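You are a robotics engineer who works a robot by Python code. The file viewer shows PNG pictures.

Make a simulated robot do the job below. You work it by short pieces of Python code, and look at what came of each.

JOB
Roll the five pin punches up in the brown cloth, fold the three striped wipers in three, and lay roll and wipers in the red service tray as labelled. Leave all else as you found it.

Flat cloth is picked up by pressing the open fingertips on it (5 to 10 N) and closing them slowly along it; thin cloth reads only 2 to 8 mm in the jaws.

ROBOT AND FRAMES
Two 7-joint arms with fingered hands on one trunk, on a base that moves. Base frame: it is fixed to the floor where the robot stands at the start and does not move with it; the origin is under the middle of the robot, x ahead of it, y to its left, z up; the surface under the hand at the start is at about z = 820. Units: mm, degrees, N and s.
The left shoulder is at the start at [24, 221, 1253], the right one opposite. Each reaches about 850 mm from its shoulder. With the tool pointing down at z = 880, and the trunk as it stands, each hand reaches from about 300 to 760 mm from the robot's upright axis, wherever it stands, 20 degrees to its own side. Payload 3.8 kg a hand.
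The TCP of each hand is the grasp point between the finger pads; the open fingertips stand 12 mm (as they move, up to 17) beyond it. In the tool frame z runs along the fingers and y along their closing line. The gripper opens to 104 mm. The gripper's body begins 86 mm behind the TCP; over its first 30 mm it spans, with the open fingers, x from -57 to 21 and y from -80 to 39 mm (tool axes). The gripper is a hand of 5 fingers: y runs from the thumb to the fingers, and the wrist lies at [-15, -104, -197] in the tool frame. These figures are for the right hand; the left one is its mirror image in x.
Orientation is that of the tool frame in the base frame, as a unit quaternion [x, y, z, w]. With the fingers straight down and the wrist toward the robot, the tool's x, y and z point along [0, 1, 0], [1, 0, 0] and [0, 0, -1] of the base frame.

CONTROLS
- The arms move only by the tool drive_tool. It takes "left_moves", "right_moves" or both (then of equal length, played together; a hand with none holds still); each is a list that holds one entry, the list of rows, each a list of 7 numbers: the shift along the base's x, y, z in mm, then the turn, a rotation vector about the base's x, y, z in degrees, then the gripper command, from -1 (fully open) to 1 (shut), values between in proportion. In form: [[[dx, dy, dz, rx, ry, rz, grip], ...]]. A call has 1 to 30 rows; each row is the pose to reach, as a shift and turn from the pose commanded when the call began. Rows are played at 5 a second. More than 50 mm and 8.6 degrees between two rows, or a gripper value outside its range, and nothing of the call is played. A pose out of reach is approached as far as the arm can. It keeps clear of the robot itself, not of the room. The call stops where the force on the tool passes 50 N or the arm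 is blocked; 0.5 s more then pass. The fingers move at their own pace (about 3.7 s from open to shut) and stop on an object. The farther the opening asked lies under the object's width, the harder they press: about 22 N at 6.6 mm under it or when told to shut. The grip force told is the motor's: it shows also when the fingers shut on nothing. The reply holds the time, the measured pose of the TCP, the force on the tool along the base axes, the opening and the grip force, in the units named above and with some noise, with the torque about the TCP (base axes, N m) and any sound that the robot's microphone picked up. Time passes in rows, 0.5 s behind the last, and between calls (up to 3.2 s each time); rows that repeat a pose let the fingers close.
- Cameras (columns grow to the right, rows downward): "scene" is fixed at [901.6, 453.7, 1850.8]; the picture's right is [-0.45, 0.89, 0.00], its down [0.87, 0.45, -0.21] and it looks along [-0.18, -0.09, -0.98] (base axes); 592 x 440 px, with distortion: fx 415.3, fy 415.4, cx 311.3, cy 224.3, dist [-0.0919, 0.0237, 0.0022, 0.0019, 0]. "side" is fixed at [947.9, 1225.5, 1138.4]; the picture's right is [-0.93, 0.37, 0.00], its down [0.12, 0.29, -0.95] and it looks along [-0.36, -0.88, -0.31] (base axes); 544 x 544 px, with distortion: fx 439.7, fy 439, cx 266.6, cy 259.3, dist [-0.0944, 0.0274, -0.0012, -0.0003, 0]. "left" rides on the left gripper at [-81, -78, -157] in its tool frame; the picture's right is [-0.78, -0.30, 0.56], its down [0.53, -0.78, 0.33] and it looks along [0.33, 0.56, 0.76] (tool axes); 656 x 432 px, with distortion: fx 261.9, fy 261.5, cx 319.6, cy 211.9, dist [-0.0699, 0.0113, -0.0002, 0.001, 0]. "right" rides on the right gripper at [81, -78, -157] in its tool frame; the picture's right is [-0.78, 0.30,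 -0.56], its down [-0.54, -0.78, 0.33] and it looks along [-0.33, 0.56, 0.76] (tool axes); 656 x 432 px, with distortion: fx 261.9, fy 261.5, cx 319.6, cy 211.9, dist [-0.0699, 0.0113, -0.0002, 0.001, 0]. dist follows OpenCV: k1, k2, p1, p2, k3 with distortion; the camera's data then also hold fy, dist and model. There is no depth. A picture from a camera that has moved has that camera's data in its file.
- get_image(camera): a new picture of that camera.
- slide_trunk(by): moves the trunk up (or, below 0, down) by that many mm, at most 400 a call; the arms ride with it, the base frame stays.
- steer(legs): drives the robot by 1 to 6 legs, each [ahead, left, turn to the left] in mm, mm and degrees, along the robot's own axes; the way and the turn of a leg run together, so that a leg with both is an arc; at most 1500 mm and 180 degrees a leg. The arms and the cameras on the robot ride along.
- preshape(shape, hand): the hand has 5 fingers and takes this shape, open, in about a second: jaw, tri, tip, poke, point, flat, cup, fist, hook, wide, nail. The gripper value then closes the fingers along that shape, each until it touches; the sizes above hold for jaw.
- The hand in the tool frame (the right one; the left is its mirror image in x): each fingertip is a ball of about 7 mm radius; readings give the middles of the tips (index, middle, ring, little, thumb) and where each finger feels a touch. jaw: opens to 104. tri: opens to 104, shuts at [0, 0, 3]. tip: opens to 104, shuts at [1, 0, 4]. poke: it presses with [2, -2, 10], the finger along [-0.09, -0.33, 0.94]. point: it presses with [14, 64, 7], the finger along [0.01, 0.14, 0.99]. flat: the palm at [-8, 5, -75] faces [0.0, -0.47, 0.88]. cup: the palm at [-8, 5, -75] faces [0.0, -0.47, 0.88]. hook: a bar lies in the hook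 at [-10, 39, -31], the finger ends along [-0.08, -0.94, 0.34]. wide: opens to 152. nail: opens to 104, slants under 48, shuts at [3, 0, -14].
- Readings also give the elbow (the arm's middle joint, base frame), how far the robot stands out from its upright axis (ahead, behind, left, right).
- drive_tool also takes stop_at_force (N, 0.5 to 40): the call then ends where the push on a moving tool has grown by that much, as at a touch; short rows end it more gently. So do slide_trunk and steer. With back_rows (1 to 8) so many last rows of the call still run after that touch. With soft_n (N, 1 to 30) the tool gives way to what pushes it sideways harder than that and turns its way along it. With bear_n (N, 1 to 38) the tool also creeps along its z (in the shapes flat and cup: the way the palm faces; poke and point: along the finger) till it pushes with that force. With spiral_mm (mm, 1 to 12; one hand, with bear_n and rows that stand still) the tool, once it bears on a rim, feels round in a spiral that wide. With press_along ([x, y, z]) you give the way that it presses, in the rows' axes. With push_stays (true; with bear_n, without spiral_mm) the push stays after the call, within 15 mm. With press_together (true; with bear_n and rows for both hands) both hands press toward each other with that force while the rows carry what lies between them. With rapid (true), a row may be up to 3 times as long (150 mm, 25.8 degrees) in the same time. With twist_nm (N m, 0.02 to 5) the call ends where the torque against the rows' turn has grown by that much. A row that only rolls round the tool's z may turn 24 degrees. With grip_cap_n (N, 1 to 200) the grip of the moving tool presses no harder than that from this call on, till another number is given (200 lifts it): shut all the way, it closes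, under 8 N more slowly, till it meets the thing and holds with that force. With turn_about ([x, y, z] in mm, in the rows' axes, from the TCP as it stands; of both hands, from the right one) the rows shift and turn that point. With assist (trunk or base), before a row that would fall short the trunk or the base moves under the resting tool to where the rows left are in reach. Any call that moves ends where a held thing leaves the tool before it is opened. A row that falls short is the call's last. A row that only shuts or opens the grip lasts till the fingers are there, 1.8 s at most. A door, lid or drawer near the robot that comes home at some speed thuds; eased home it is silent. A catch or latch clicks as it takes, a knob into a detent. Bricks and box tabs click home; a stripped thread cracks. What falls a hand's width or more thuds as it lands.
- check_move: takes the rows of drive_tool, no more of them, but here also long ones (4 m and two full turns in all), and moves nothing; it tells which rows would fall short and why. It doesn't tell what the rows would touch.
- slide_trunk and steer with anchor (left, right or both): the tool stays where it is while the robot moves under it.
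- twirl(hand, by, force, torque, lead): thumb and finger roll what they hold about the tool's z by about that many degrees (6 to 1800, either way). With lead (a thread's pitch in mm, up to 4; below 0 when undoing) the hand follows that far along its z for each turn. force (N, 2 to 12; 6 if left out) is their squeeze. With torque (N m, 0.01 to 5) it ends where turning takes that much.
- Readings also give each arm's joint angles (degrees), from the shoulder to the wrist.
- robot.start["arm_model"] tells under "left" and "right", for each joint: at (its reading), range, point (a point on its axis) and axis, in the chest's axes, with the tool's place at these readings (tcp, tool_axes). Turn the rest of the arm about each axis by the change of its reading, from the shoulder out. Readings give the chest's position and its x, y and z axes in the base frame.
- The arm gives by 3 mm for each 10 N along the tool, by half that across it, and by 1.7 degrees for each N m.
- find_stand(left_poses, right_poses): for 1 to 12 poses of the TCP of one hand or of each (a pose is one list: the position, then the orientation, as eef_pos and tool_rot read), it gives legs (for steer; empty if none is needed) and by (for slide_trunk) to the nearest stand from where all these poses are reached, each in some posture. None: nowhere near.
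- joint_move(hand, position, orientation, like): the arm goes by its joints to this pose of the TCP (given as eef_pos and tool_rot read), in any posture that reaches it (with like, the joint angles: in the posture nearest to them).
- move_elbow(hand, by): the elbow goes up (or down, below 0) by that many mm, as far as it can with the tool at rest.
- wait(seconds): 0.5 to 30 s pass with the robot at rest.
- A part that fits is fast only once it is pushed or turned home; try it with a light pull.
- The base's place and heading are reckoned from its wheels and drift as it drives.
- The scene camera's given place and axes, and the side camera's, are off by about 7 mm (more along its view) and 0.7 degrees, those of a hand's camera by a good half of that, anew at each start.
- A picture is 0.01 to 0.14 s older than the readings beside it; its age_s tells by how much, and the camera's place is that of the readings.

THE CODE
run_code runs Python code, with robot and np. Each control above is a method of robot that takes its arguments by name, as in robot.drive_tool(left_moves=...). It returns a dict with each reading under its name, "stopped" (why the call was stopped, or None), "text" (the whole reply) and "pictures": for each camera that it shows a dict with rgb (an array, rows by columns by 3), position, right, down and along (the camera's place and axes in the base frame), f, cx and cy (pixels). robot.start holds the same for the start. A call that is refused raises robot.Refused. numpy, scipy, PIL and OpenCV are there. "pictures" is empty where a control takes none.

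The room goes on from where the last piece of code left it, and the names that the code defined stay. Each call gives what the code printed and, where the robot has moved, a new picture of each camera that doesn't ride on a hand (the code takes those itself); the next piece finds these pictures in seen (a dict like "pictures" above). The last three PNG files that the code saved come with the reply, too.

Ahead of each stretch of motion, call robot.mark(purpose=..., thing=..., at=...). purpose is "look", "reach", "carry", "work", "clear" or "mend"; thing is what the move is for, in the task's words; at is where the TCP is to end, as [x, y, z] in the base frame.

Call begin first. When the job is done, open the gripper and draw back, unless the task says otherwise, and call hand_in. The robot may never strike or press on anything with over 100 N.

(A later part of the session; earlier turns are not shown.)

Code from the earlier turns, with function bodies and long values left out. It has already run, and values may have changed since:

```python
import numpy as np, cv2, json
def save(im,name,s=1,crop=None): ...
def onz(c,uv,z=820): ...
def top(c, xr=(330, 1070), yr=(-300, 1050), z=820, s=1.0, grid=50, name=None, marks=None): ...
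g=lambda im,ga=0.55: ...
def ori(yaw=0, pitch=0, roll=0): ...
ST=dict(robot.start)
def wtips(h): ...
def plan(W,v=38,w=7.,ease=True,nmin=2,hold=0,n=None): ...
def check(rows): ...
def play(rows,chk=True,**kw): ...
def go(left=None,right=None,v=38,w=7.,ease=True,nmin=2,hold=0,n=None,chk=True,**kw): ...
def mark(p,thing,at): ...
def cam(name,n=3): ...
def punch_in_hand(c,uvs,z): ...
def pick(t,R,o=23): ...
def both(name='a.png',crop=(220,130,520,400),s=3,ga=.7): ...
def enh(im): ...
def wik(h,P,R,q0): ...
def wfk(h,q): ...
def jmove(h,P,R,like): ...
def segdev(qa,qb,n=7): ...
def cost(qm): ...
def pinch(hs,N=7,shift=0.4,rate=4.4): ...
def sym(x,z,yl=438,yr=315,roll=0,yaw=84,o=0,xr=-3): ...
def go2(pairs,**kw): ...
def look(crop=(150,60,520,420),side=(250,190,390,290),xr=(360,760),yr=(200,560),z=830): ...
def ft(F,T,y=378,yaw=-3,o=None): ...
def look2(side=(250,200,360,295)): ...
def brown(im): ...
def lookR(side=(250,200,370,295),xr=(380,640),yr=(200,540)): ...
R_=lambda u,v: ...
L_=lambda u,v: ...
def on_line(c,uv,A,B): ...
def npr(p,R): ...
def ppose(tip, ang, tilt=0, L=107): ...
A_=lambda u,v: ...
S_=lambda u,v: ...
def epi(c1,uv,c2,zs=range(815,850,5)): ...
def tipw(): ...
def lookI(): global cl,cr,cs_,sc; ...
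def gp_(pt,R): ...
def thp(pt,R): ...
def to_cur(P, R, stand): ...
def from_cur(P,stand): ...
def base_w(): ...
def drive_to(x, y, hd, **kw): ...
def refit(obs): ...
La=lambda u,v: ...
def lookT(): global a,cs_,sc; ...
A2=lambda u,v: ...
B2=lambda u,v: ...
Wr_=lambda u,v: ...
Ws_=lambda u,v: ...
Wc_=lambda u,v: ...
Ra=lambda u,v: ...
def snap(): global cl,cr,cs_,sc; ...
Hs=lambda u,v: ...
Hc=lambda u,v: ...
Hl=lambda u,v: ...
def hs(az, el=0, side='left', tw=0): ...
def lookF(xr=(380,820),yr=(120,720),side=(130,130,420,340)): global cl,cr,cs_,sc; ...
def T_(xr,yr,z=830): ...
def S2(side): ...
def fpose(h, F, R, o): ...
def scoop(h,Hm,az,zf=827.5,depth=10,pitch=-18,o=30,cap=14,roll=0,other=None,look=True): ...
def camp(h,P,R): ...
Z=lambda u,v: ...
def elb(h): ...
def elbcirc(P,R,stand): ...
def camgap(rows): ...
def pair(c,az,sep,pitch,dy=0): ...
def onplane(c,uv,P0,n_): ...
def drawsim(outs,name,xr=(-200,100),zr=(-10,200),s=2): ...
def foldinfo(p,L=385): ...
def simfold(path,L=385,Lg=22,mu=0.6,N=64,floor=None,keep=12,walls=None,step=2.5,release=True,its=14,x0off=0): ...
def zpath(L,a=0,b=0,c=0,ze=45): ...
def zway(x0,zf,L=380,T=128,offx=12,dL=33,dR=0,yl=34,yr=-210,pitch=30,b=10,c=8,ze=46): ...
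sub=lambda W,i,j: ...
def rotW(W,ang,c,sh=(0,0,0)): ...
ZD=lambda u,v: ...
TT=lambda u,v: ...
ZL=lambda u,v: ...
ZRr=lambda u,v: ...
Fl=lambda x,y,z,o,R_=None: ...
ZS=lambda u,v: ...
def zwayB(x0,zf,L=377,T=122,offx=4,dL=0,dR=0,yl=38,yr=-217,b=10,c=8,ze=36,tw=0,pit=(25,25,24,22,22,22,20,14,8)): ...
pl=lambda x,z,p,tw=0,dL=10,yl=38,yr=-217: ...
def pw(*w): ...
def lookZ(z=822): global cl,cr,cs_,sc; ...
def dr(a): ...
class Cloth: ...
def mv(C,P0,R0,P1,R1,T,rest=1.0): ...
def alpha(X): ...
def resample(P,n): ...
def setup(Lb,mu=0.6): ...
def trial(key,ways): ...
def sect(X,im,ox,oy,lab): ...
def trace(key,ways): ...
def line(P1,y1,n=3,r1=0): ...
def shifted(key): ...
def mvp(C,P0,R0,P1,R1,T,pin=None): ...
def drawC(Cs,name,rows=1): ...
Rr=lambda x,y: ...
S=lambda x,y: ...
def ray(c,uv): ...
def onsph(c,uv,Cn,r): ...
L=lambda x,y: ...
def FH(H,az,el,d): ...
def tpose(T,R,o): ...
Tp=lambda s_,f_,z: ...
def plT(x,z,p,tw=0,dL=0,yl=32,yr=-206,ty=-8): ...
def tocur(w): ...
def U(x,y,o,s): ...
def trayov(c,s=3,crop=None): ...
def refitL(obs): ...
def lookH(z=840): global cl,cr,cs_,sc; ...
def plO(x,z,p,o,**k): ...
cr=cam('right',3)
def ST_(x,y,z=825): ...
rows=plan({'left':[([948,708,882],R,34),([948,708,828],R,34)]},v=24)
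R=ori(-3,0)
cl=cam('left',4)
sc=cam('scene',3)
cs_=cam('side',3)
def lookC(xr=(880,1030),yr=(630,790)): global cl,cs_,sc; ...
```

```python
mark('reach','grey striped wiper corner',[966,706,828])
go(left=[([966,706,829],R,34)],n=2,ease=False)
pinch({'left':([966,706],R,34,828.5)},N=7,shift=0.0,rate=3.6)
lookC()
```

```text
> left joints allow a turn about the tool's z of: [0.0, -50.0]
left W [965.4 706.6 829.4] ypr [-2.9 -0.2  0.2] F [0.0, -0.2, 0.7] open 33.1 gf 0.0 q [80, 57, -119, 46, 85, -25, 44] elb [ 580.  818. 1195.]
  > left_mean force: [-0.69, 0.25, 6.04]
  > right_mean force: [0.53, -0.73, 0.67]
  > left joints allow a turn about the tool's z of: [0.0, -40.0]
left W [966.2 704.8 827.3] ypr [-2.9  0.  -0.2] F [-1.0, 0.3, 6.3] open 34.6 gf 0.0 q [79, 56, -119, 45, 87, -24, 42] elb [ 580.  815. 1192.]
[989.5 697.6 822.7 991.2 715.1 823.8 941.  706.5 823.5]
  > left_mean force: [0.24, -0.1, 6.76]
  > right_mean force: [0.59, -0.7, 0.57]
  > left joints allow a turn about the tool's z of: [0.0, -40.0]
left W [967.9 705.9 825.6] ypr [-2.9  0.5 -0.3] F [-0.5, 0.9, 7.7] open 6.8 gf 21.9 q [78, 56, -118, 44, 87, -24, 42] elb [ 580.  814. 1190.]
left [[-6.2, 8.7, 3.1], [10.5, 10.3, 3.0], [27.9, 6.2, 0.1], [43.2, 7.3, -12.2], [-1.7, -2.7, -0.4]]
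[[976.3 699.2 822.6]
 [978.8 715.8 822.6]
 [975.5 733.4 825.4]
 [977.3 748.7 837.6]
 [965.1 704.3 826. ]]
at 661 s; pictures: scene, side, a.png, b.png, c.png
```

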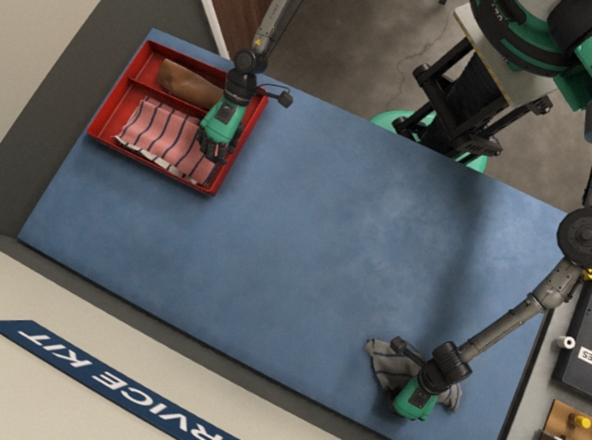

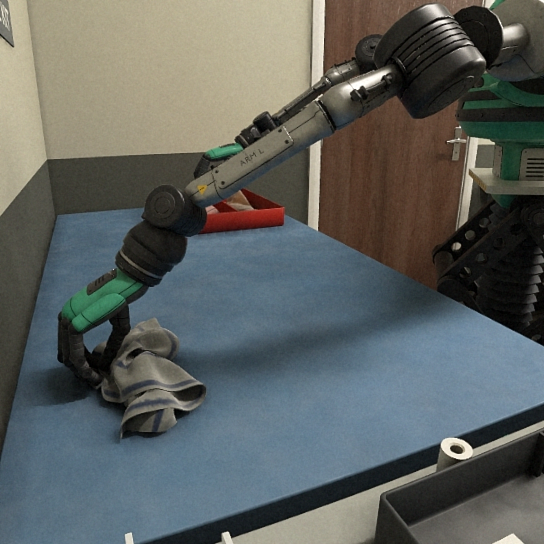

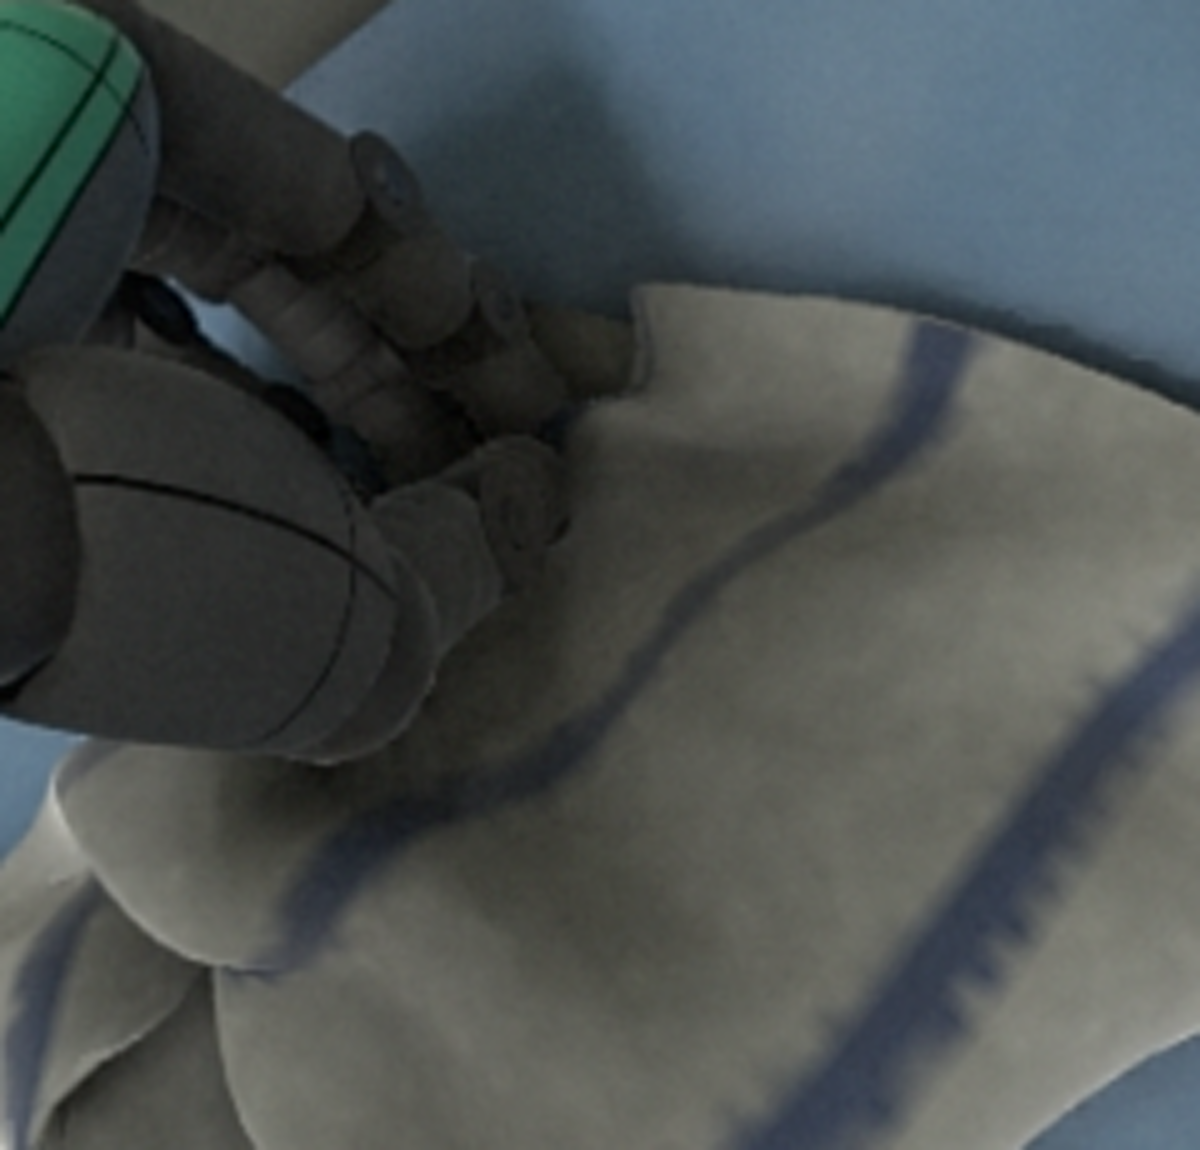

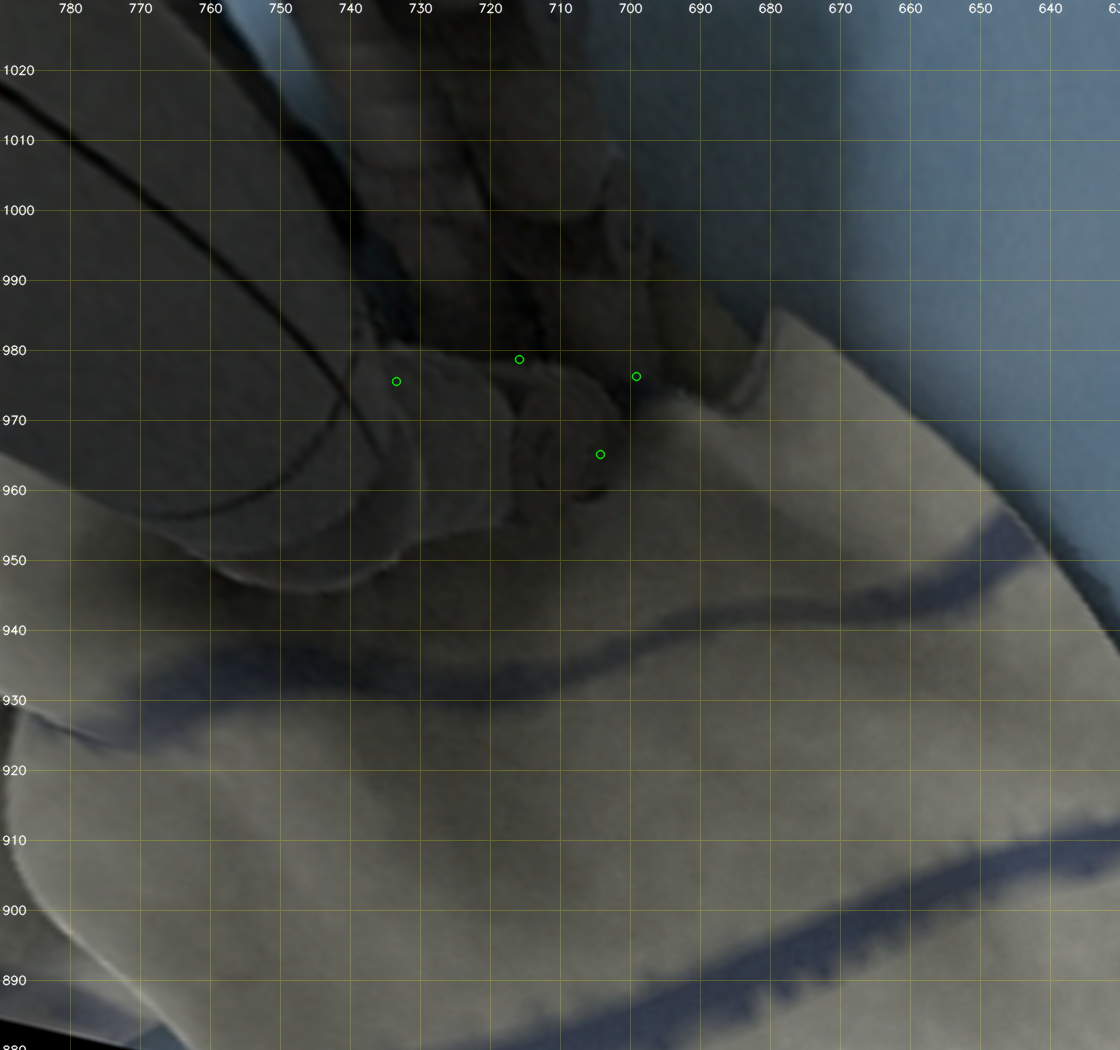

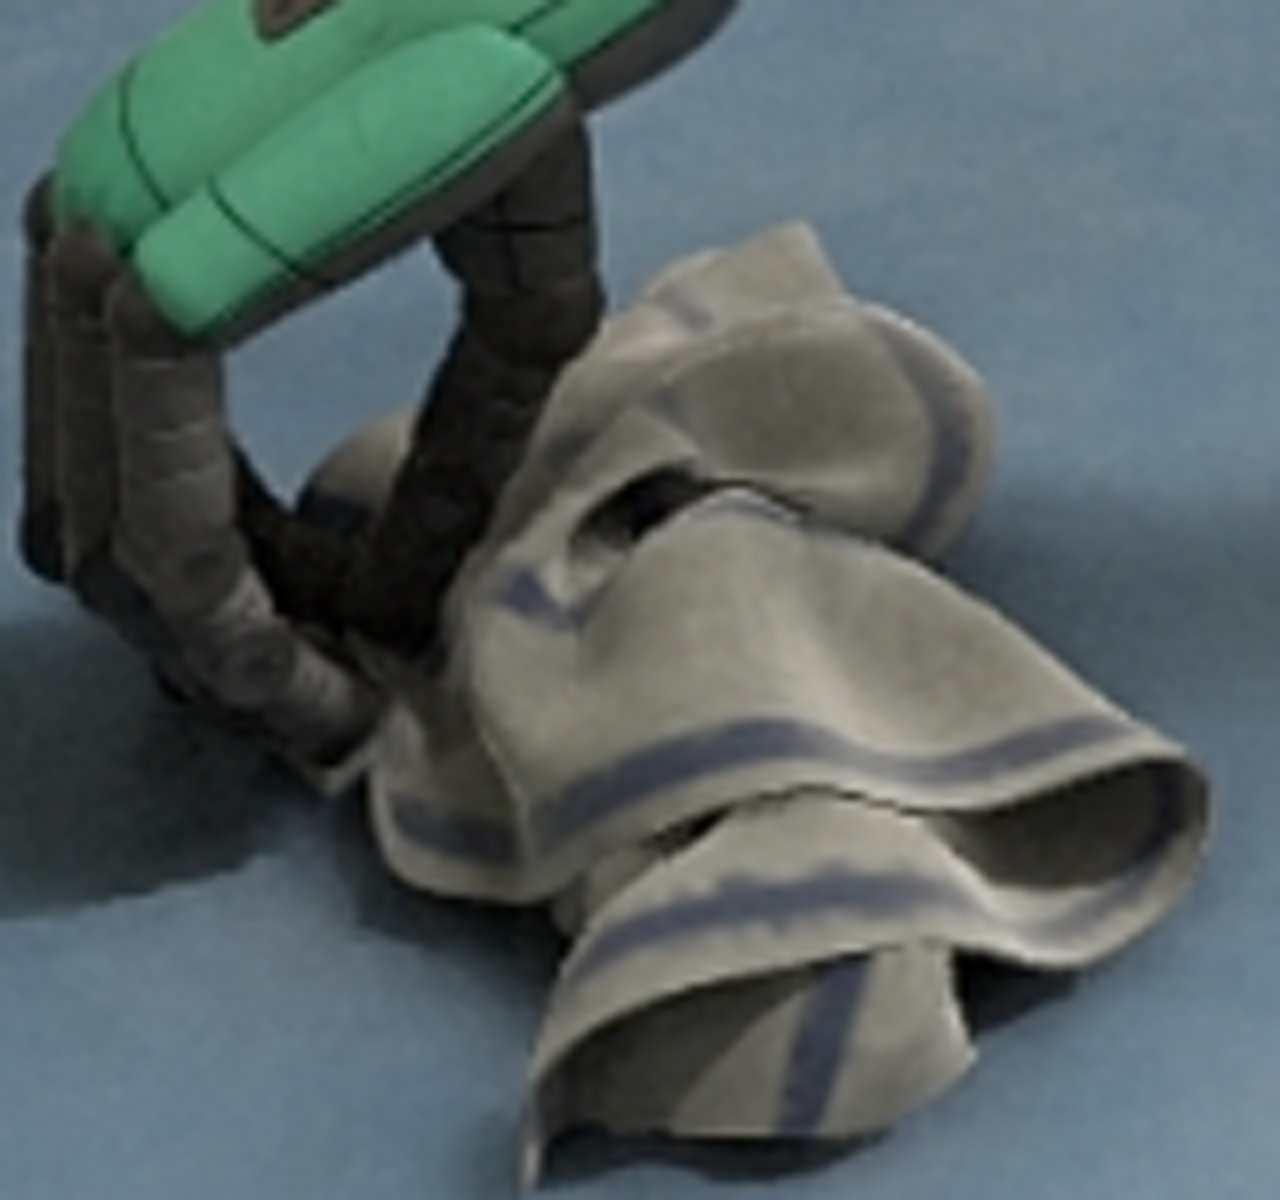

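```python
mark('carry','grey striped wiper',[940,712,905])
r=go(left=[([965,706,850],ori(-3,1),None),([940,712,905],ori(-2,6),None)],v=14)
cl=cam('left',3); sc=cam('scene',3); cs_=cam('side',3)
save(g(cl['rgb'],.8),'a.png',4,crop=(200,150,520,432))
top(dict(sc,rgb=g(sc['rgb'],.85)),xr=(800,1030),yr=(570,900),z=825,s=4,grid=20,name='b.png')
save(g(cs_['rgb'],.8),'c.png',6,crop=(55,240,235,450))
```

```text
> left joints allow a turn about the tool's z of: [10.0, -90.0]
left W [938.2 711.8 901.5] ypr [-2.4  5.5  0.4] F [0.1, -0.4, 0.1] open 6.8 gf 21.5 q [94, 74, -119, 75, 54, -34, 67] elb [ 553.  894. 1236.]
at 663 s; pictures: scene, side, a.png, b.png, c.png
```

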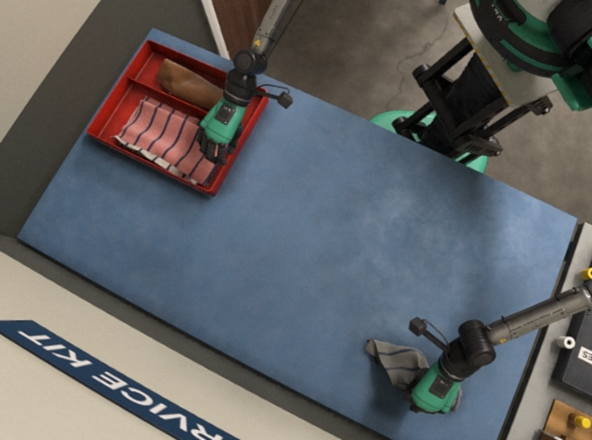

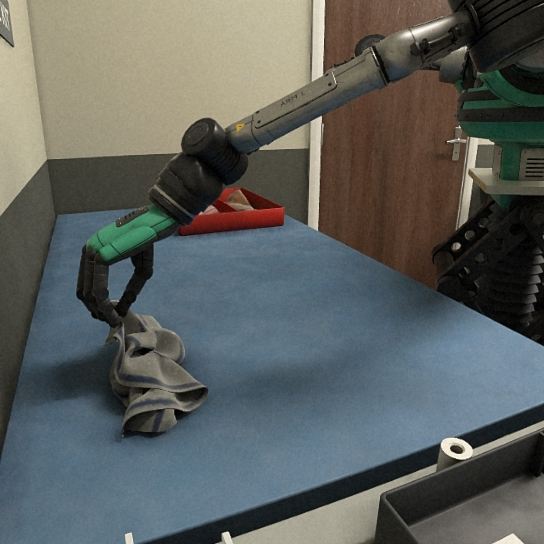

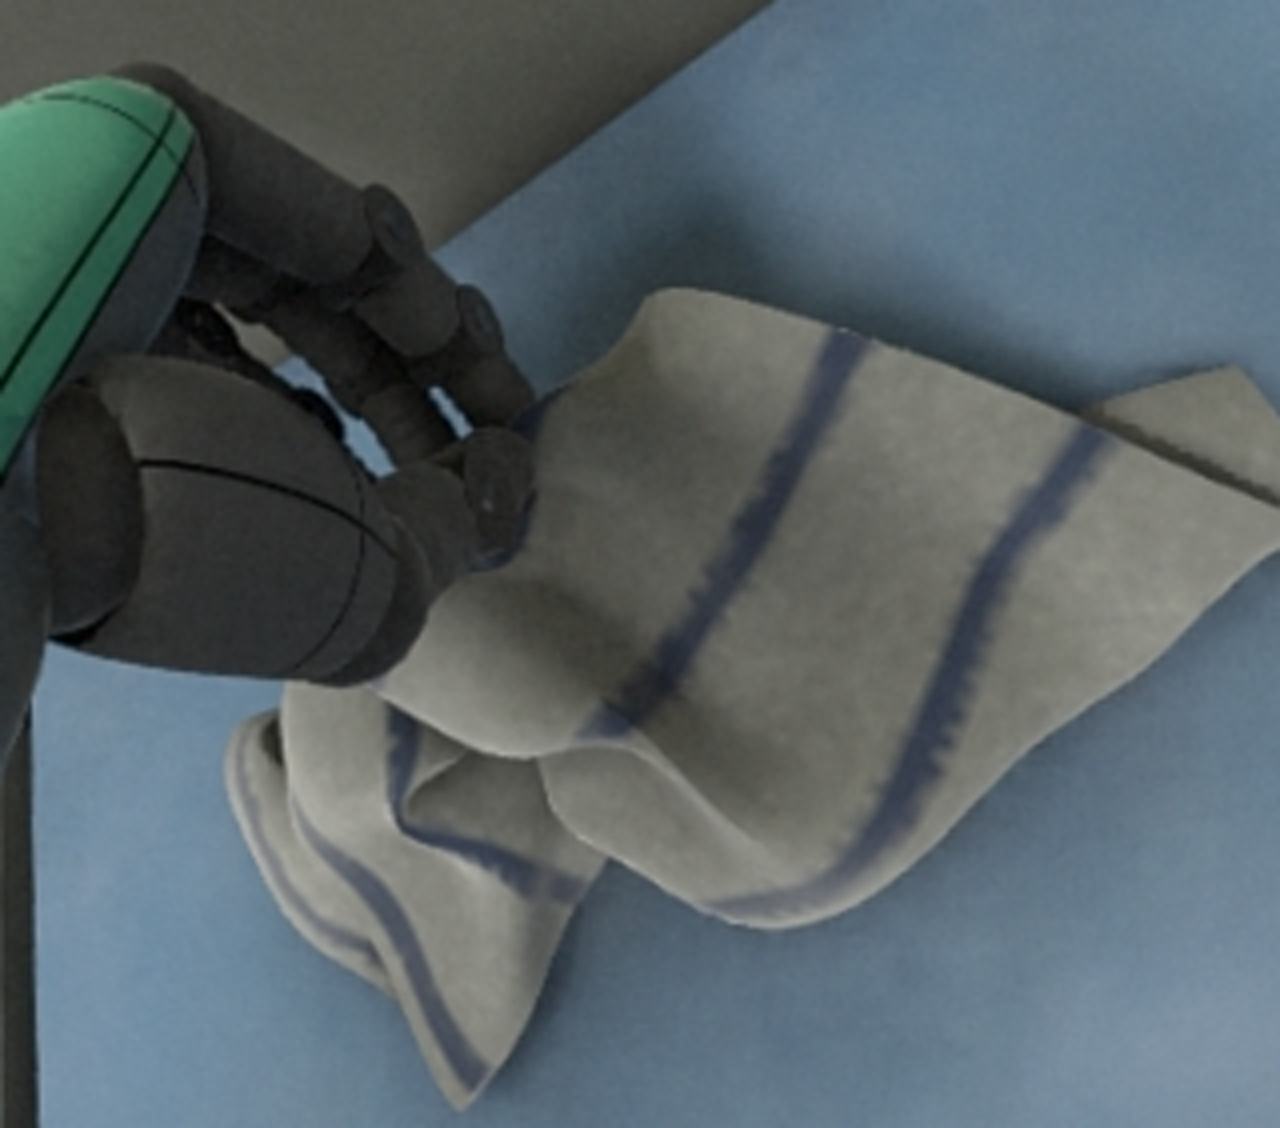

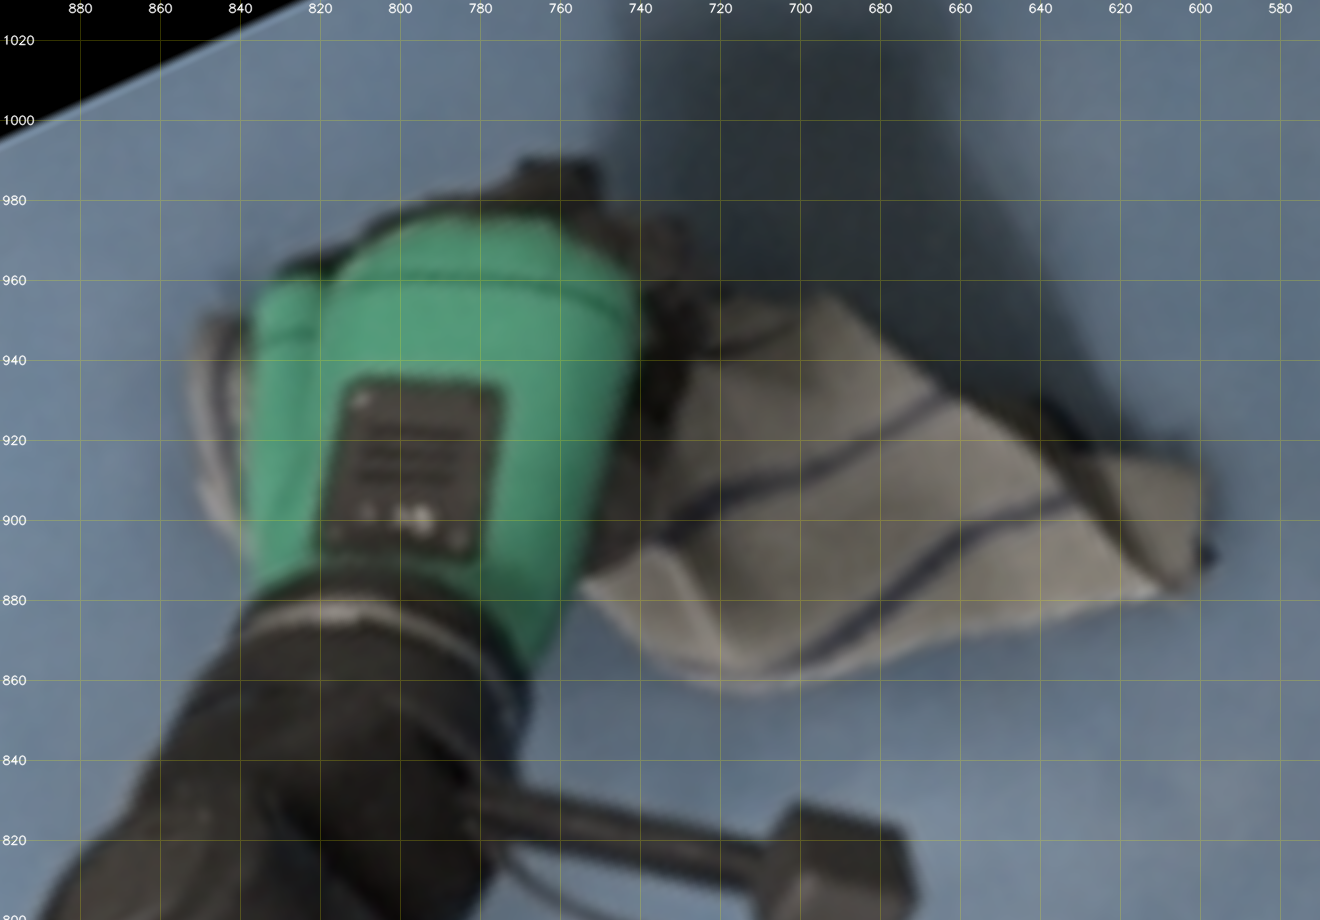

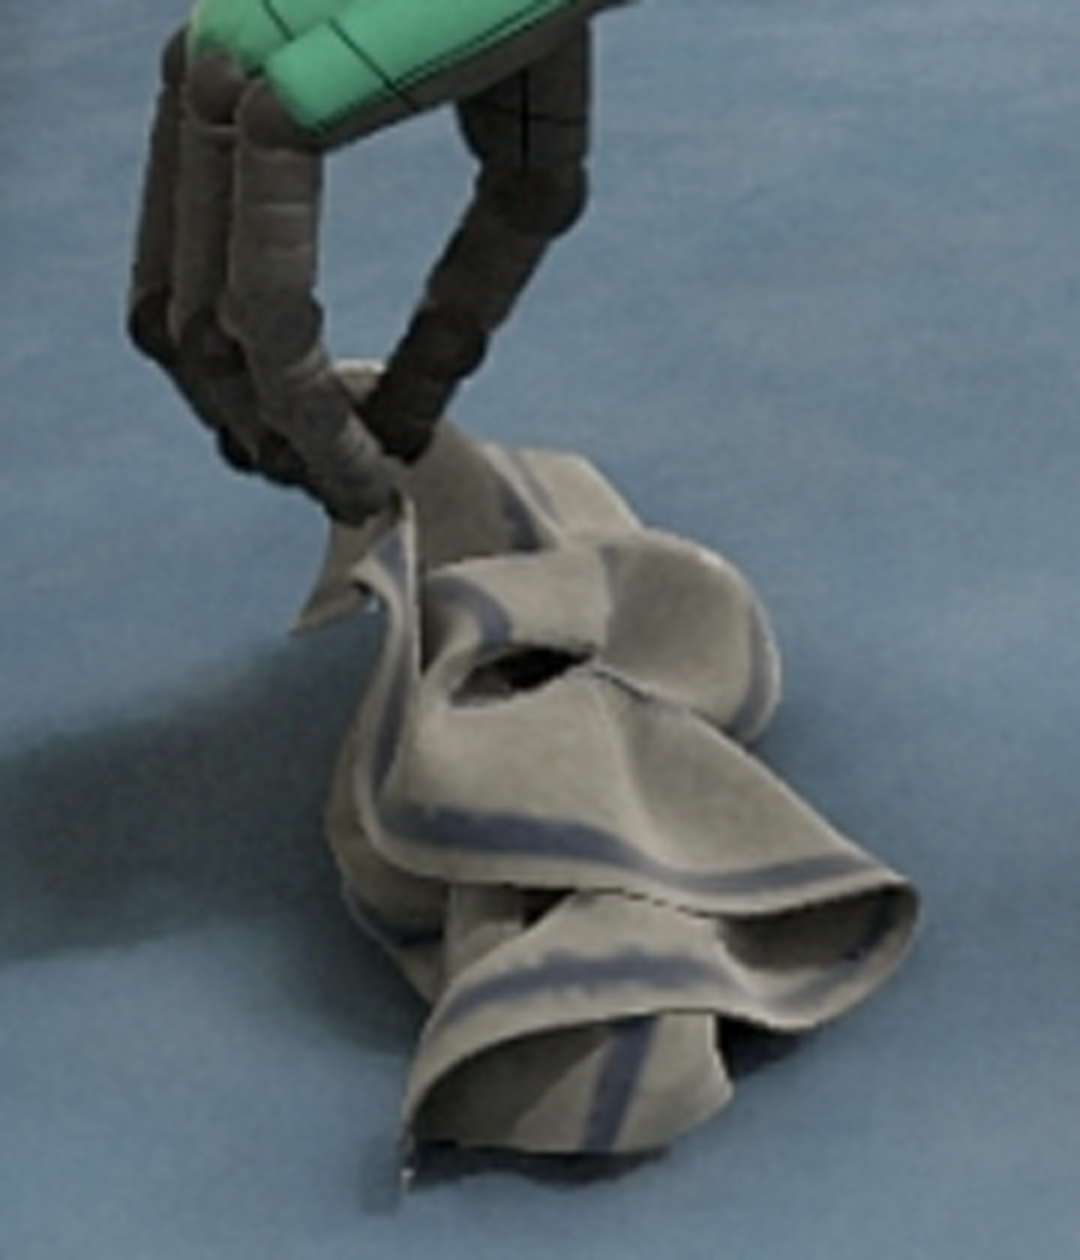

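```python
W={'left':[([885,715,955],ori(4,16),None),([825,715,985],ori(12,25),None)],'right':[([658,170,945],ori(-2,18),26),([650,230,955],ori(2,20),26)]}
rows=plan(W,v=17,w=5)
print(len(rows['left']),check(rows))
print(wik('left',np.array([825,715,985.]),ori(12,25),ST['left_joint angles'])[:2])
print(wik('right',np.array([650,230,955.]),ori(2,20),ST['right_joint angles'])[:2])
```

```text
10 every row is in reach
(array([  97.7,   94.1, -117.9,  120. ,   11.7,  -72. ,  103.1]), np.float64(0.3042049655730849))
(array([  99.1,   20.1, -124.2,   80. ,   30.7,  -11.6,   79. ]), np.float64(0.019623325947665096))
at 663 s; pictures: scene, side
```

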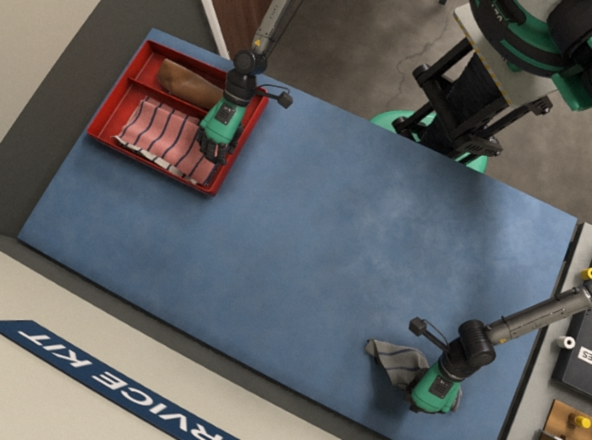

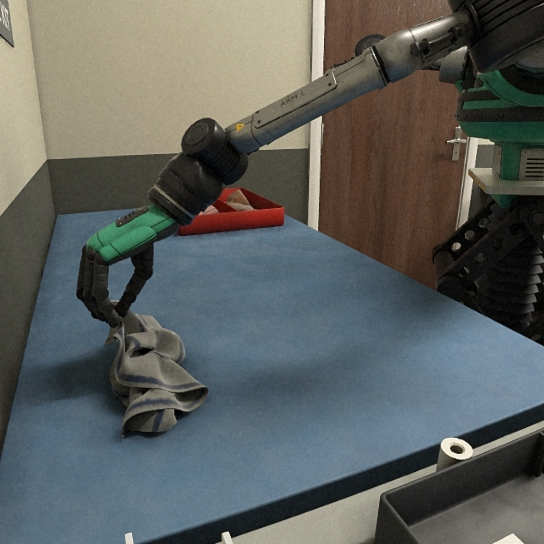

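```python
print(wik('left',np.array([875,690,960.]),ori(4,14),ST['left_joint angles'])[:2])
W={'left':[([875,690,960],ori(4,14),None)],'right':[([650,230,955],ori(2,20),26)]}
rows=plan(W,v=17,w=5)
print(len(rows['left']),check(rows))
mark('carry','grey striped wiper',[875,690,960])
r=play(rows)
def lookG(xr=(700,1030),yr=(480,920),side=(55,180,275,450),cl_crop=(180,130,560,432)):
    global cl,cr,sc,cs_
    cl=cam('left',3); cr=cam('right',3); sc=cam('scene',3); cs_=cam('side',3)
    save(np.hstack([g(cl['rgb'],.8),g(cr['rgb'],.8)]),'a.png',1.5)
    top(dict(sc,rgb=g(sc['rgb'],.85)),xr=xr,yr=yr,z=825,s=min(1400/(yr[1]-yr[0]),1100/(xr[1]-xr[0])),grid=20,name='b.png')
    save(g(cs_['rgb'],.75),'c.png',1200/max(side[2]-side[0],side[3]-side[1]),crop=side)
lookG()
```

```text
(array([  99.4,   86. , -117.1,  102.9,   29.8,  -55.2,   88.7]), np.float64(0.040573826458165305))
9 every row is in reach
  > left joints allow a turn about the tool's z of: [40.0, -130.0]
  > right joints allow a turn about the tool's z of: [130.0, -70.0]
left W [875.8 689.9 959. ] ypr [ 4.2 14.2 -0.6] F [-0.1, -0.4, 0.0] open 6.8 gf 22.1 q [96, 86, -114, 103, 29, -55, 89] elb [ 518.  942. 1240.]
right W [649.9 230.  955.3] ypr [ 2.  20.   0.1] F [0.5, -0.8, 0.7] open 24.5 gf 0.1 q [100, 20, -125, 80, 28, -11, 82] elb [ 200.  162. 1266.]
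at 666 s; pictures: scene, side, a.png, b.png, c.png
```

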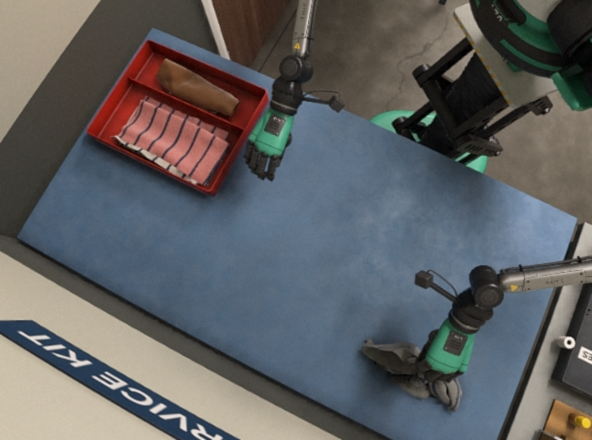

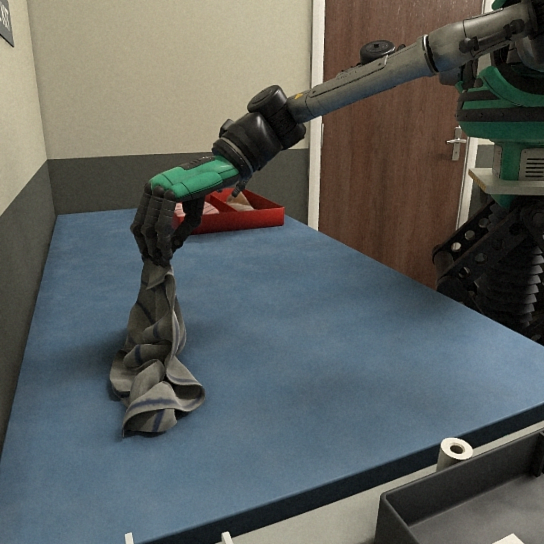

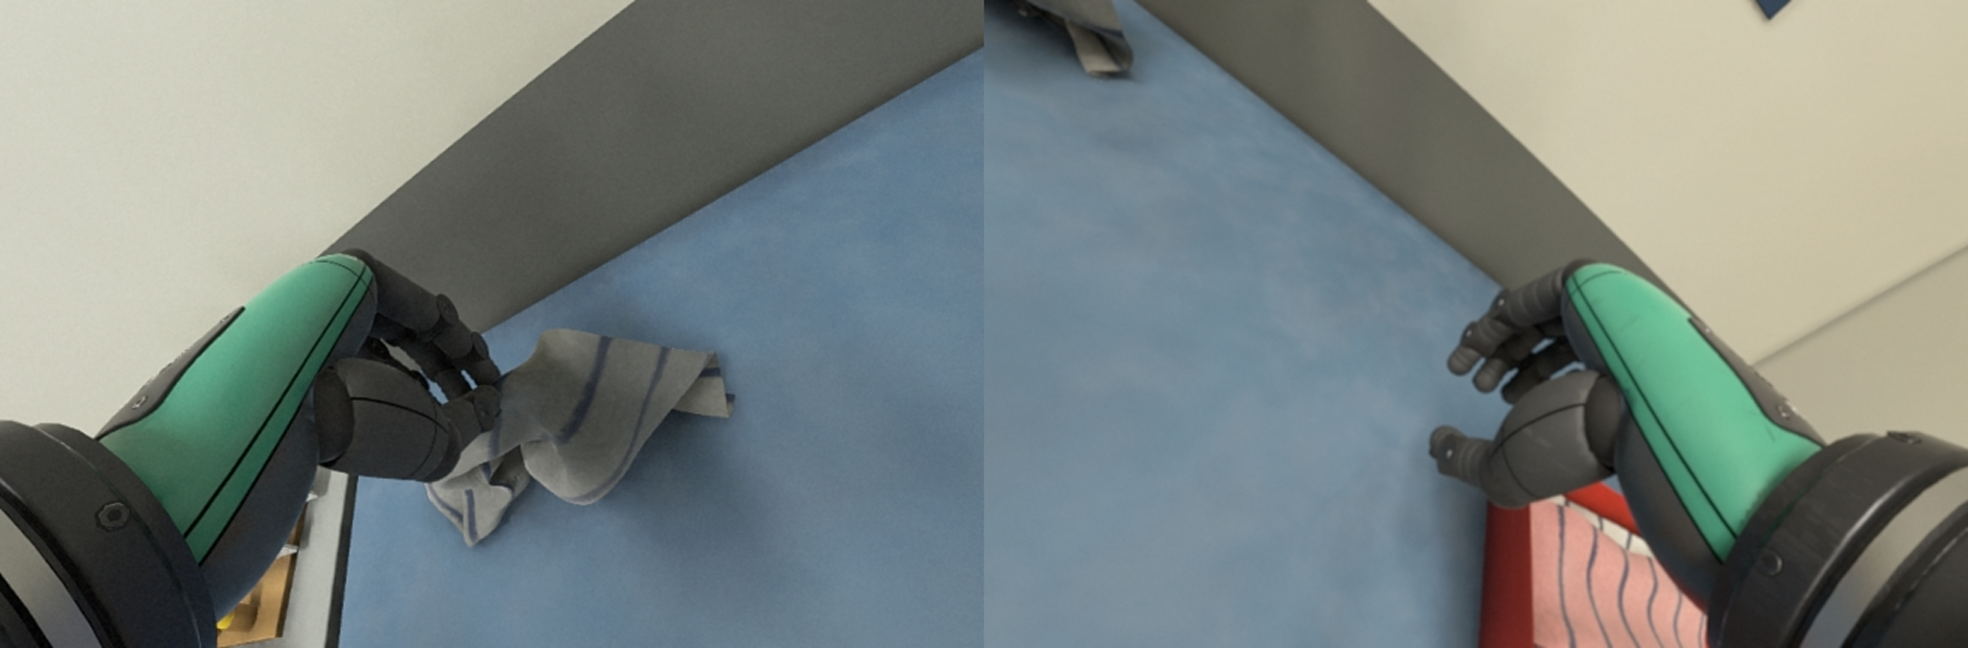

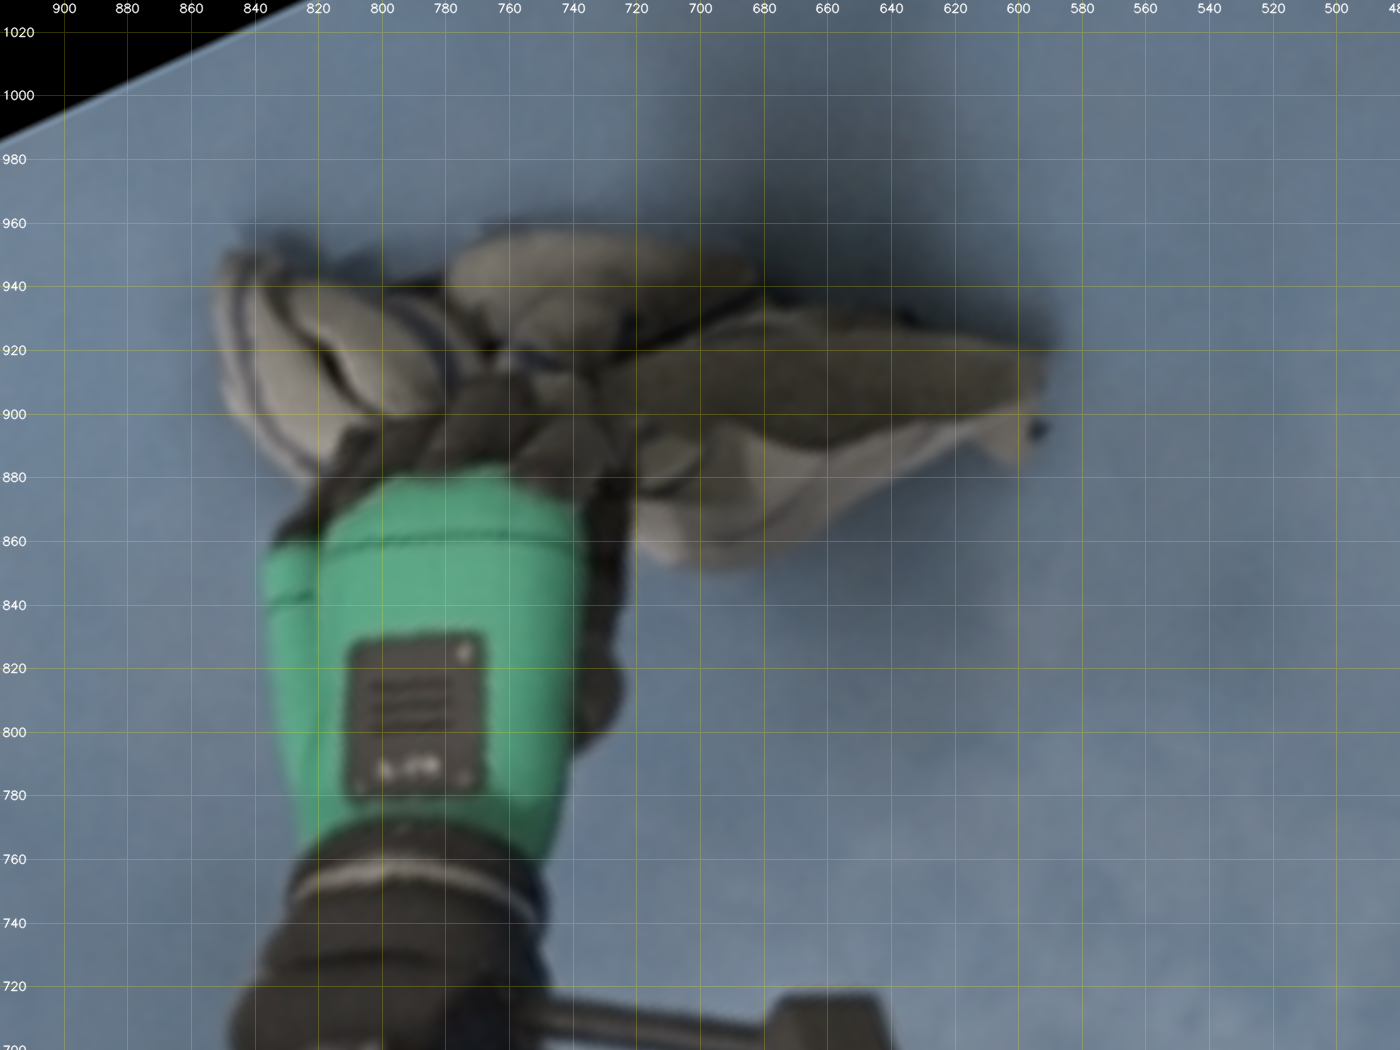

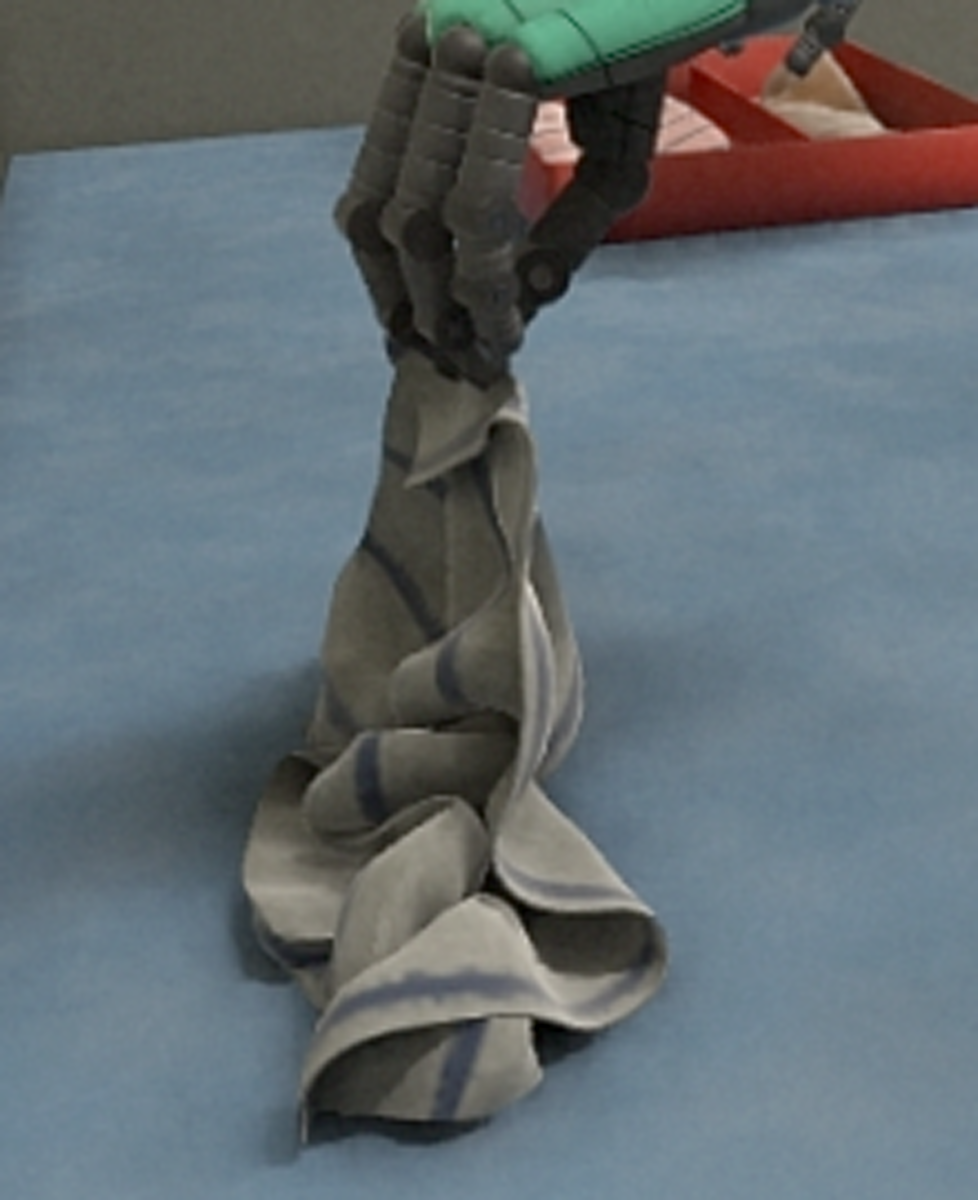

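```python
save(g(cl['rgb'],.7),'d.png',10,crop=(410,215,510,295))
cl0,sc0=cl,sc
mark('carry','grey striped wiper',[875,690,960])
r=drive_to(168,590,8,anchor='both')
print(r['stopped']); print(r['text'][:600])
cl=cam('left',3); cr=cam('right',3); sc=cam('scene',3)
save(np.hstack([g(cl['rgb'],.8),g(cr['rgb'],.8)]),'a.png',1.5)
```

```text
[158.8, 587.7, 10.7] [167.4 588.7   9.7]
left W [870.7 711.8 960.2] ypr [ 6.3 14.2 -0.1] F [0.5, -0.2, 0.3] open 6.8 gf 22.0 q [89, 5, -110, 49, 51, -40, 69] elb [ 429.  862. 1220.]
right W [660.4 245.7 955.1] ypr [ 4. 20.  0.] F [1.0, -0.1, 0.7] open 24.5 gf 0.0 q [103, 107, -126, 124, 17, -28, 67] elb [ 219.   85. 1221.]
None
clock: 673.4
left_eef_pos: [859.9, 722.9, 960.2]
left_tool_rot: [0.656, 0.745, 0.092, 0.082]
left_wrist_force: [0.5, -0.2, 0.3]
left_ft_torque: [0.03, 0.11, 0.02]
left_opening: 6.8
left_grasp_force: 22.0
left_shape: jaw
left_fingertips: [[-7.4, 8.8, 3.5], [10.5, 10.3, 3.0], [27.9, 6.2, 0.1], [43.2, 7.3, -12.2], [-2.0, -1.7, -0.7]]
left_joint angles: [89.0, 4.6, -109.9, 48.6, 51.0, -40.3, 69.4]
left_elbow: [429.0, 862.0, 1220.0]
right_eef_pos: [657.6, 253.2, 955.1]
right_tool_rot: [0.665, 0.726, 0.128, 0.117]
right_wrist_force: [1.0, -0.1, 0.7]
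right_ft_torque: [-0.02, 0.17, 0.03]
right_opening
at 674 s; pictures: scene, side, d.png, a.png
```

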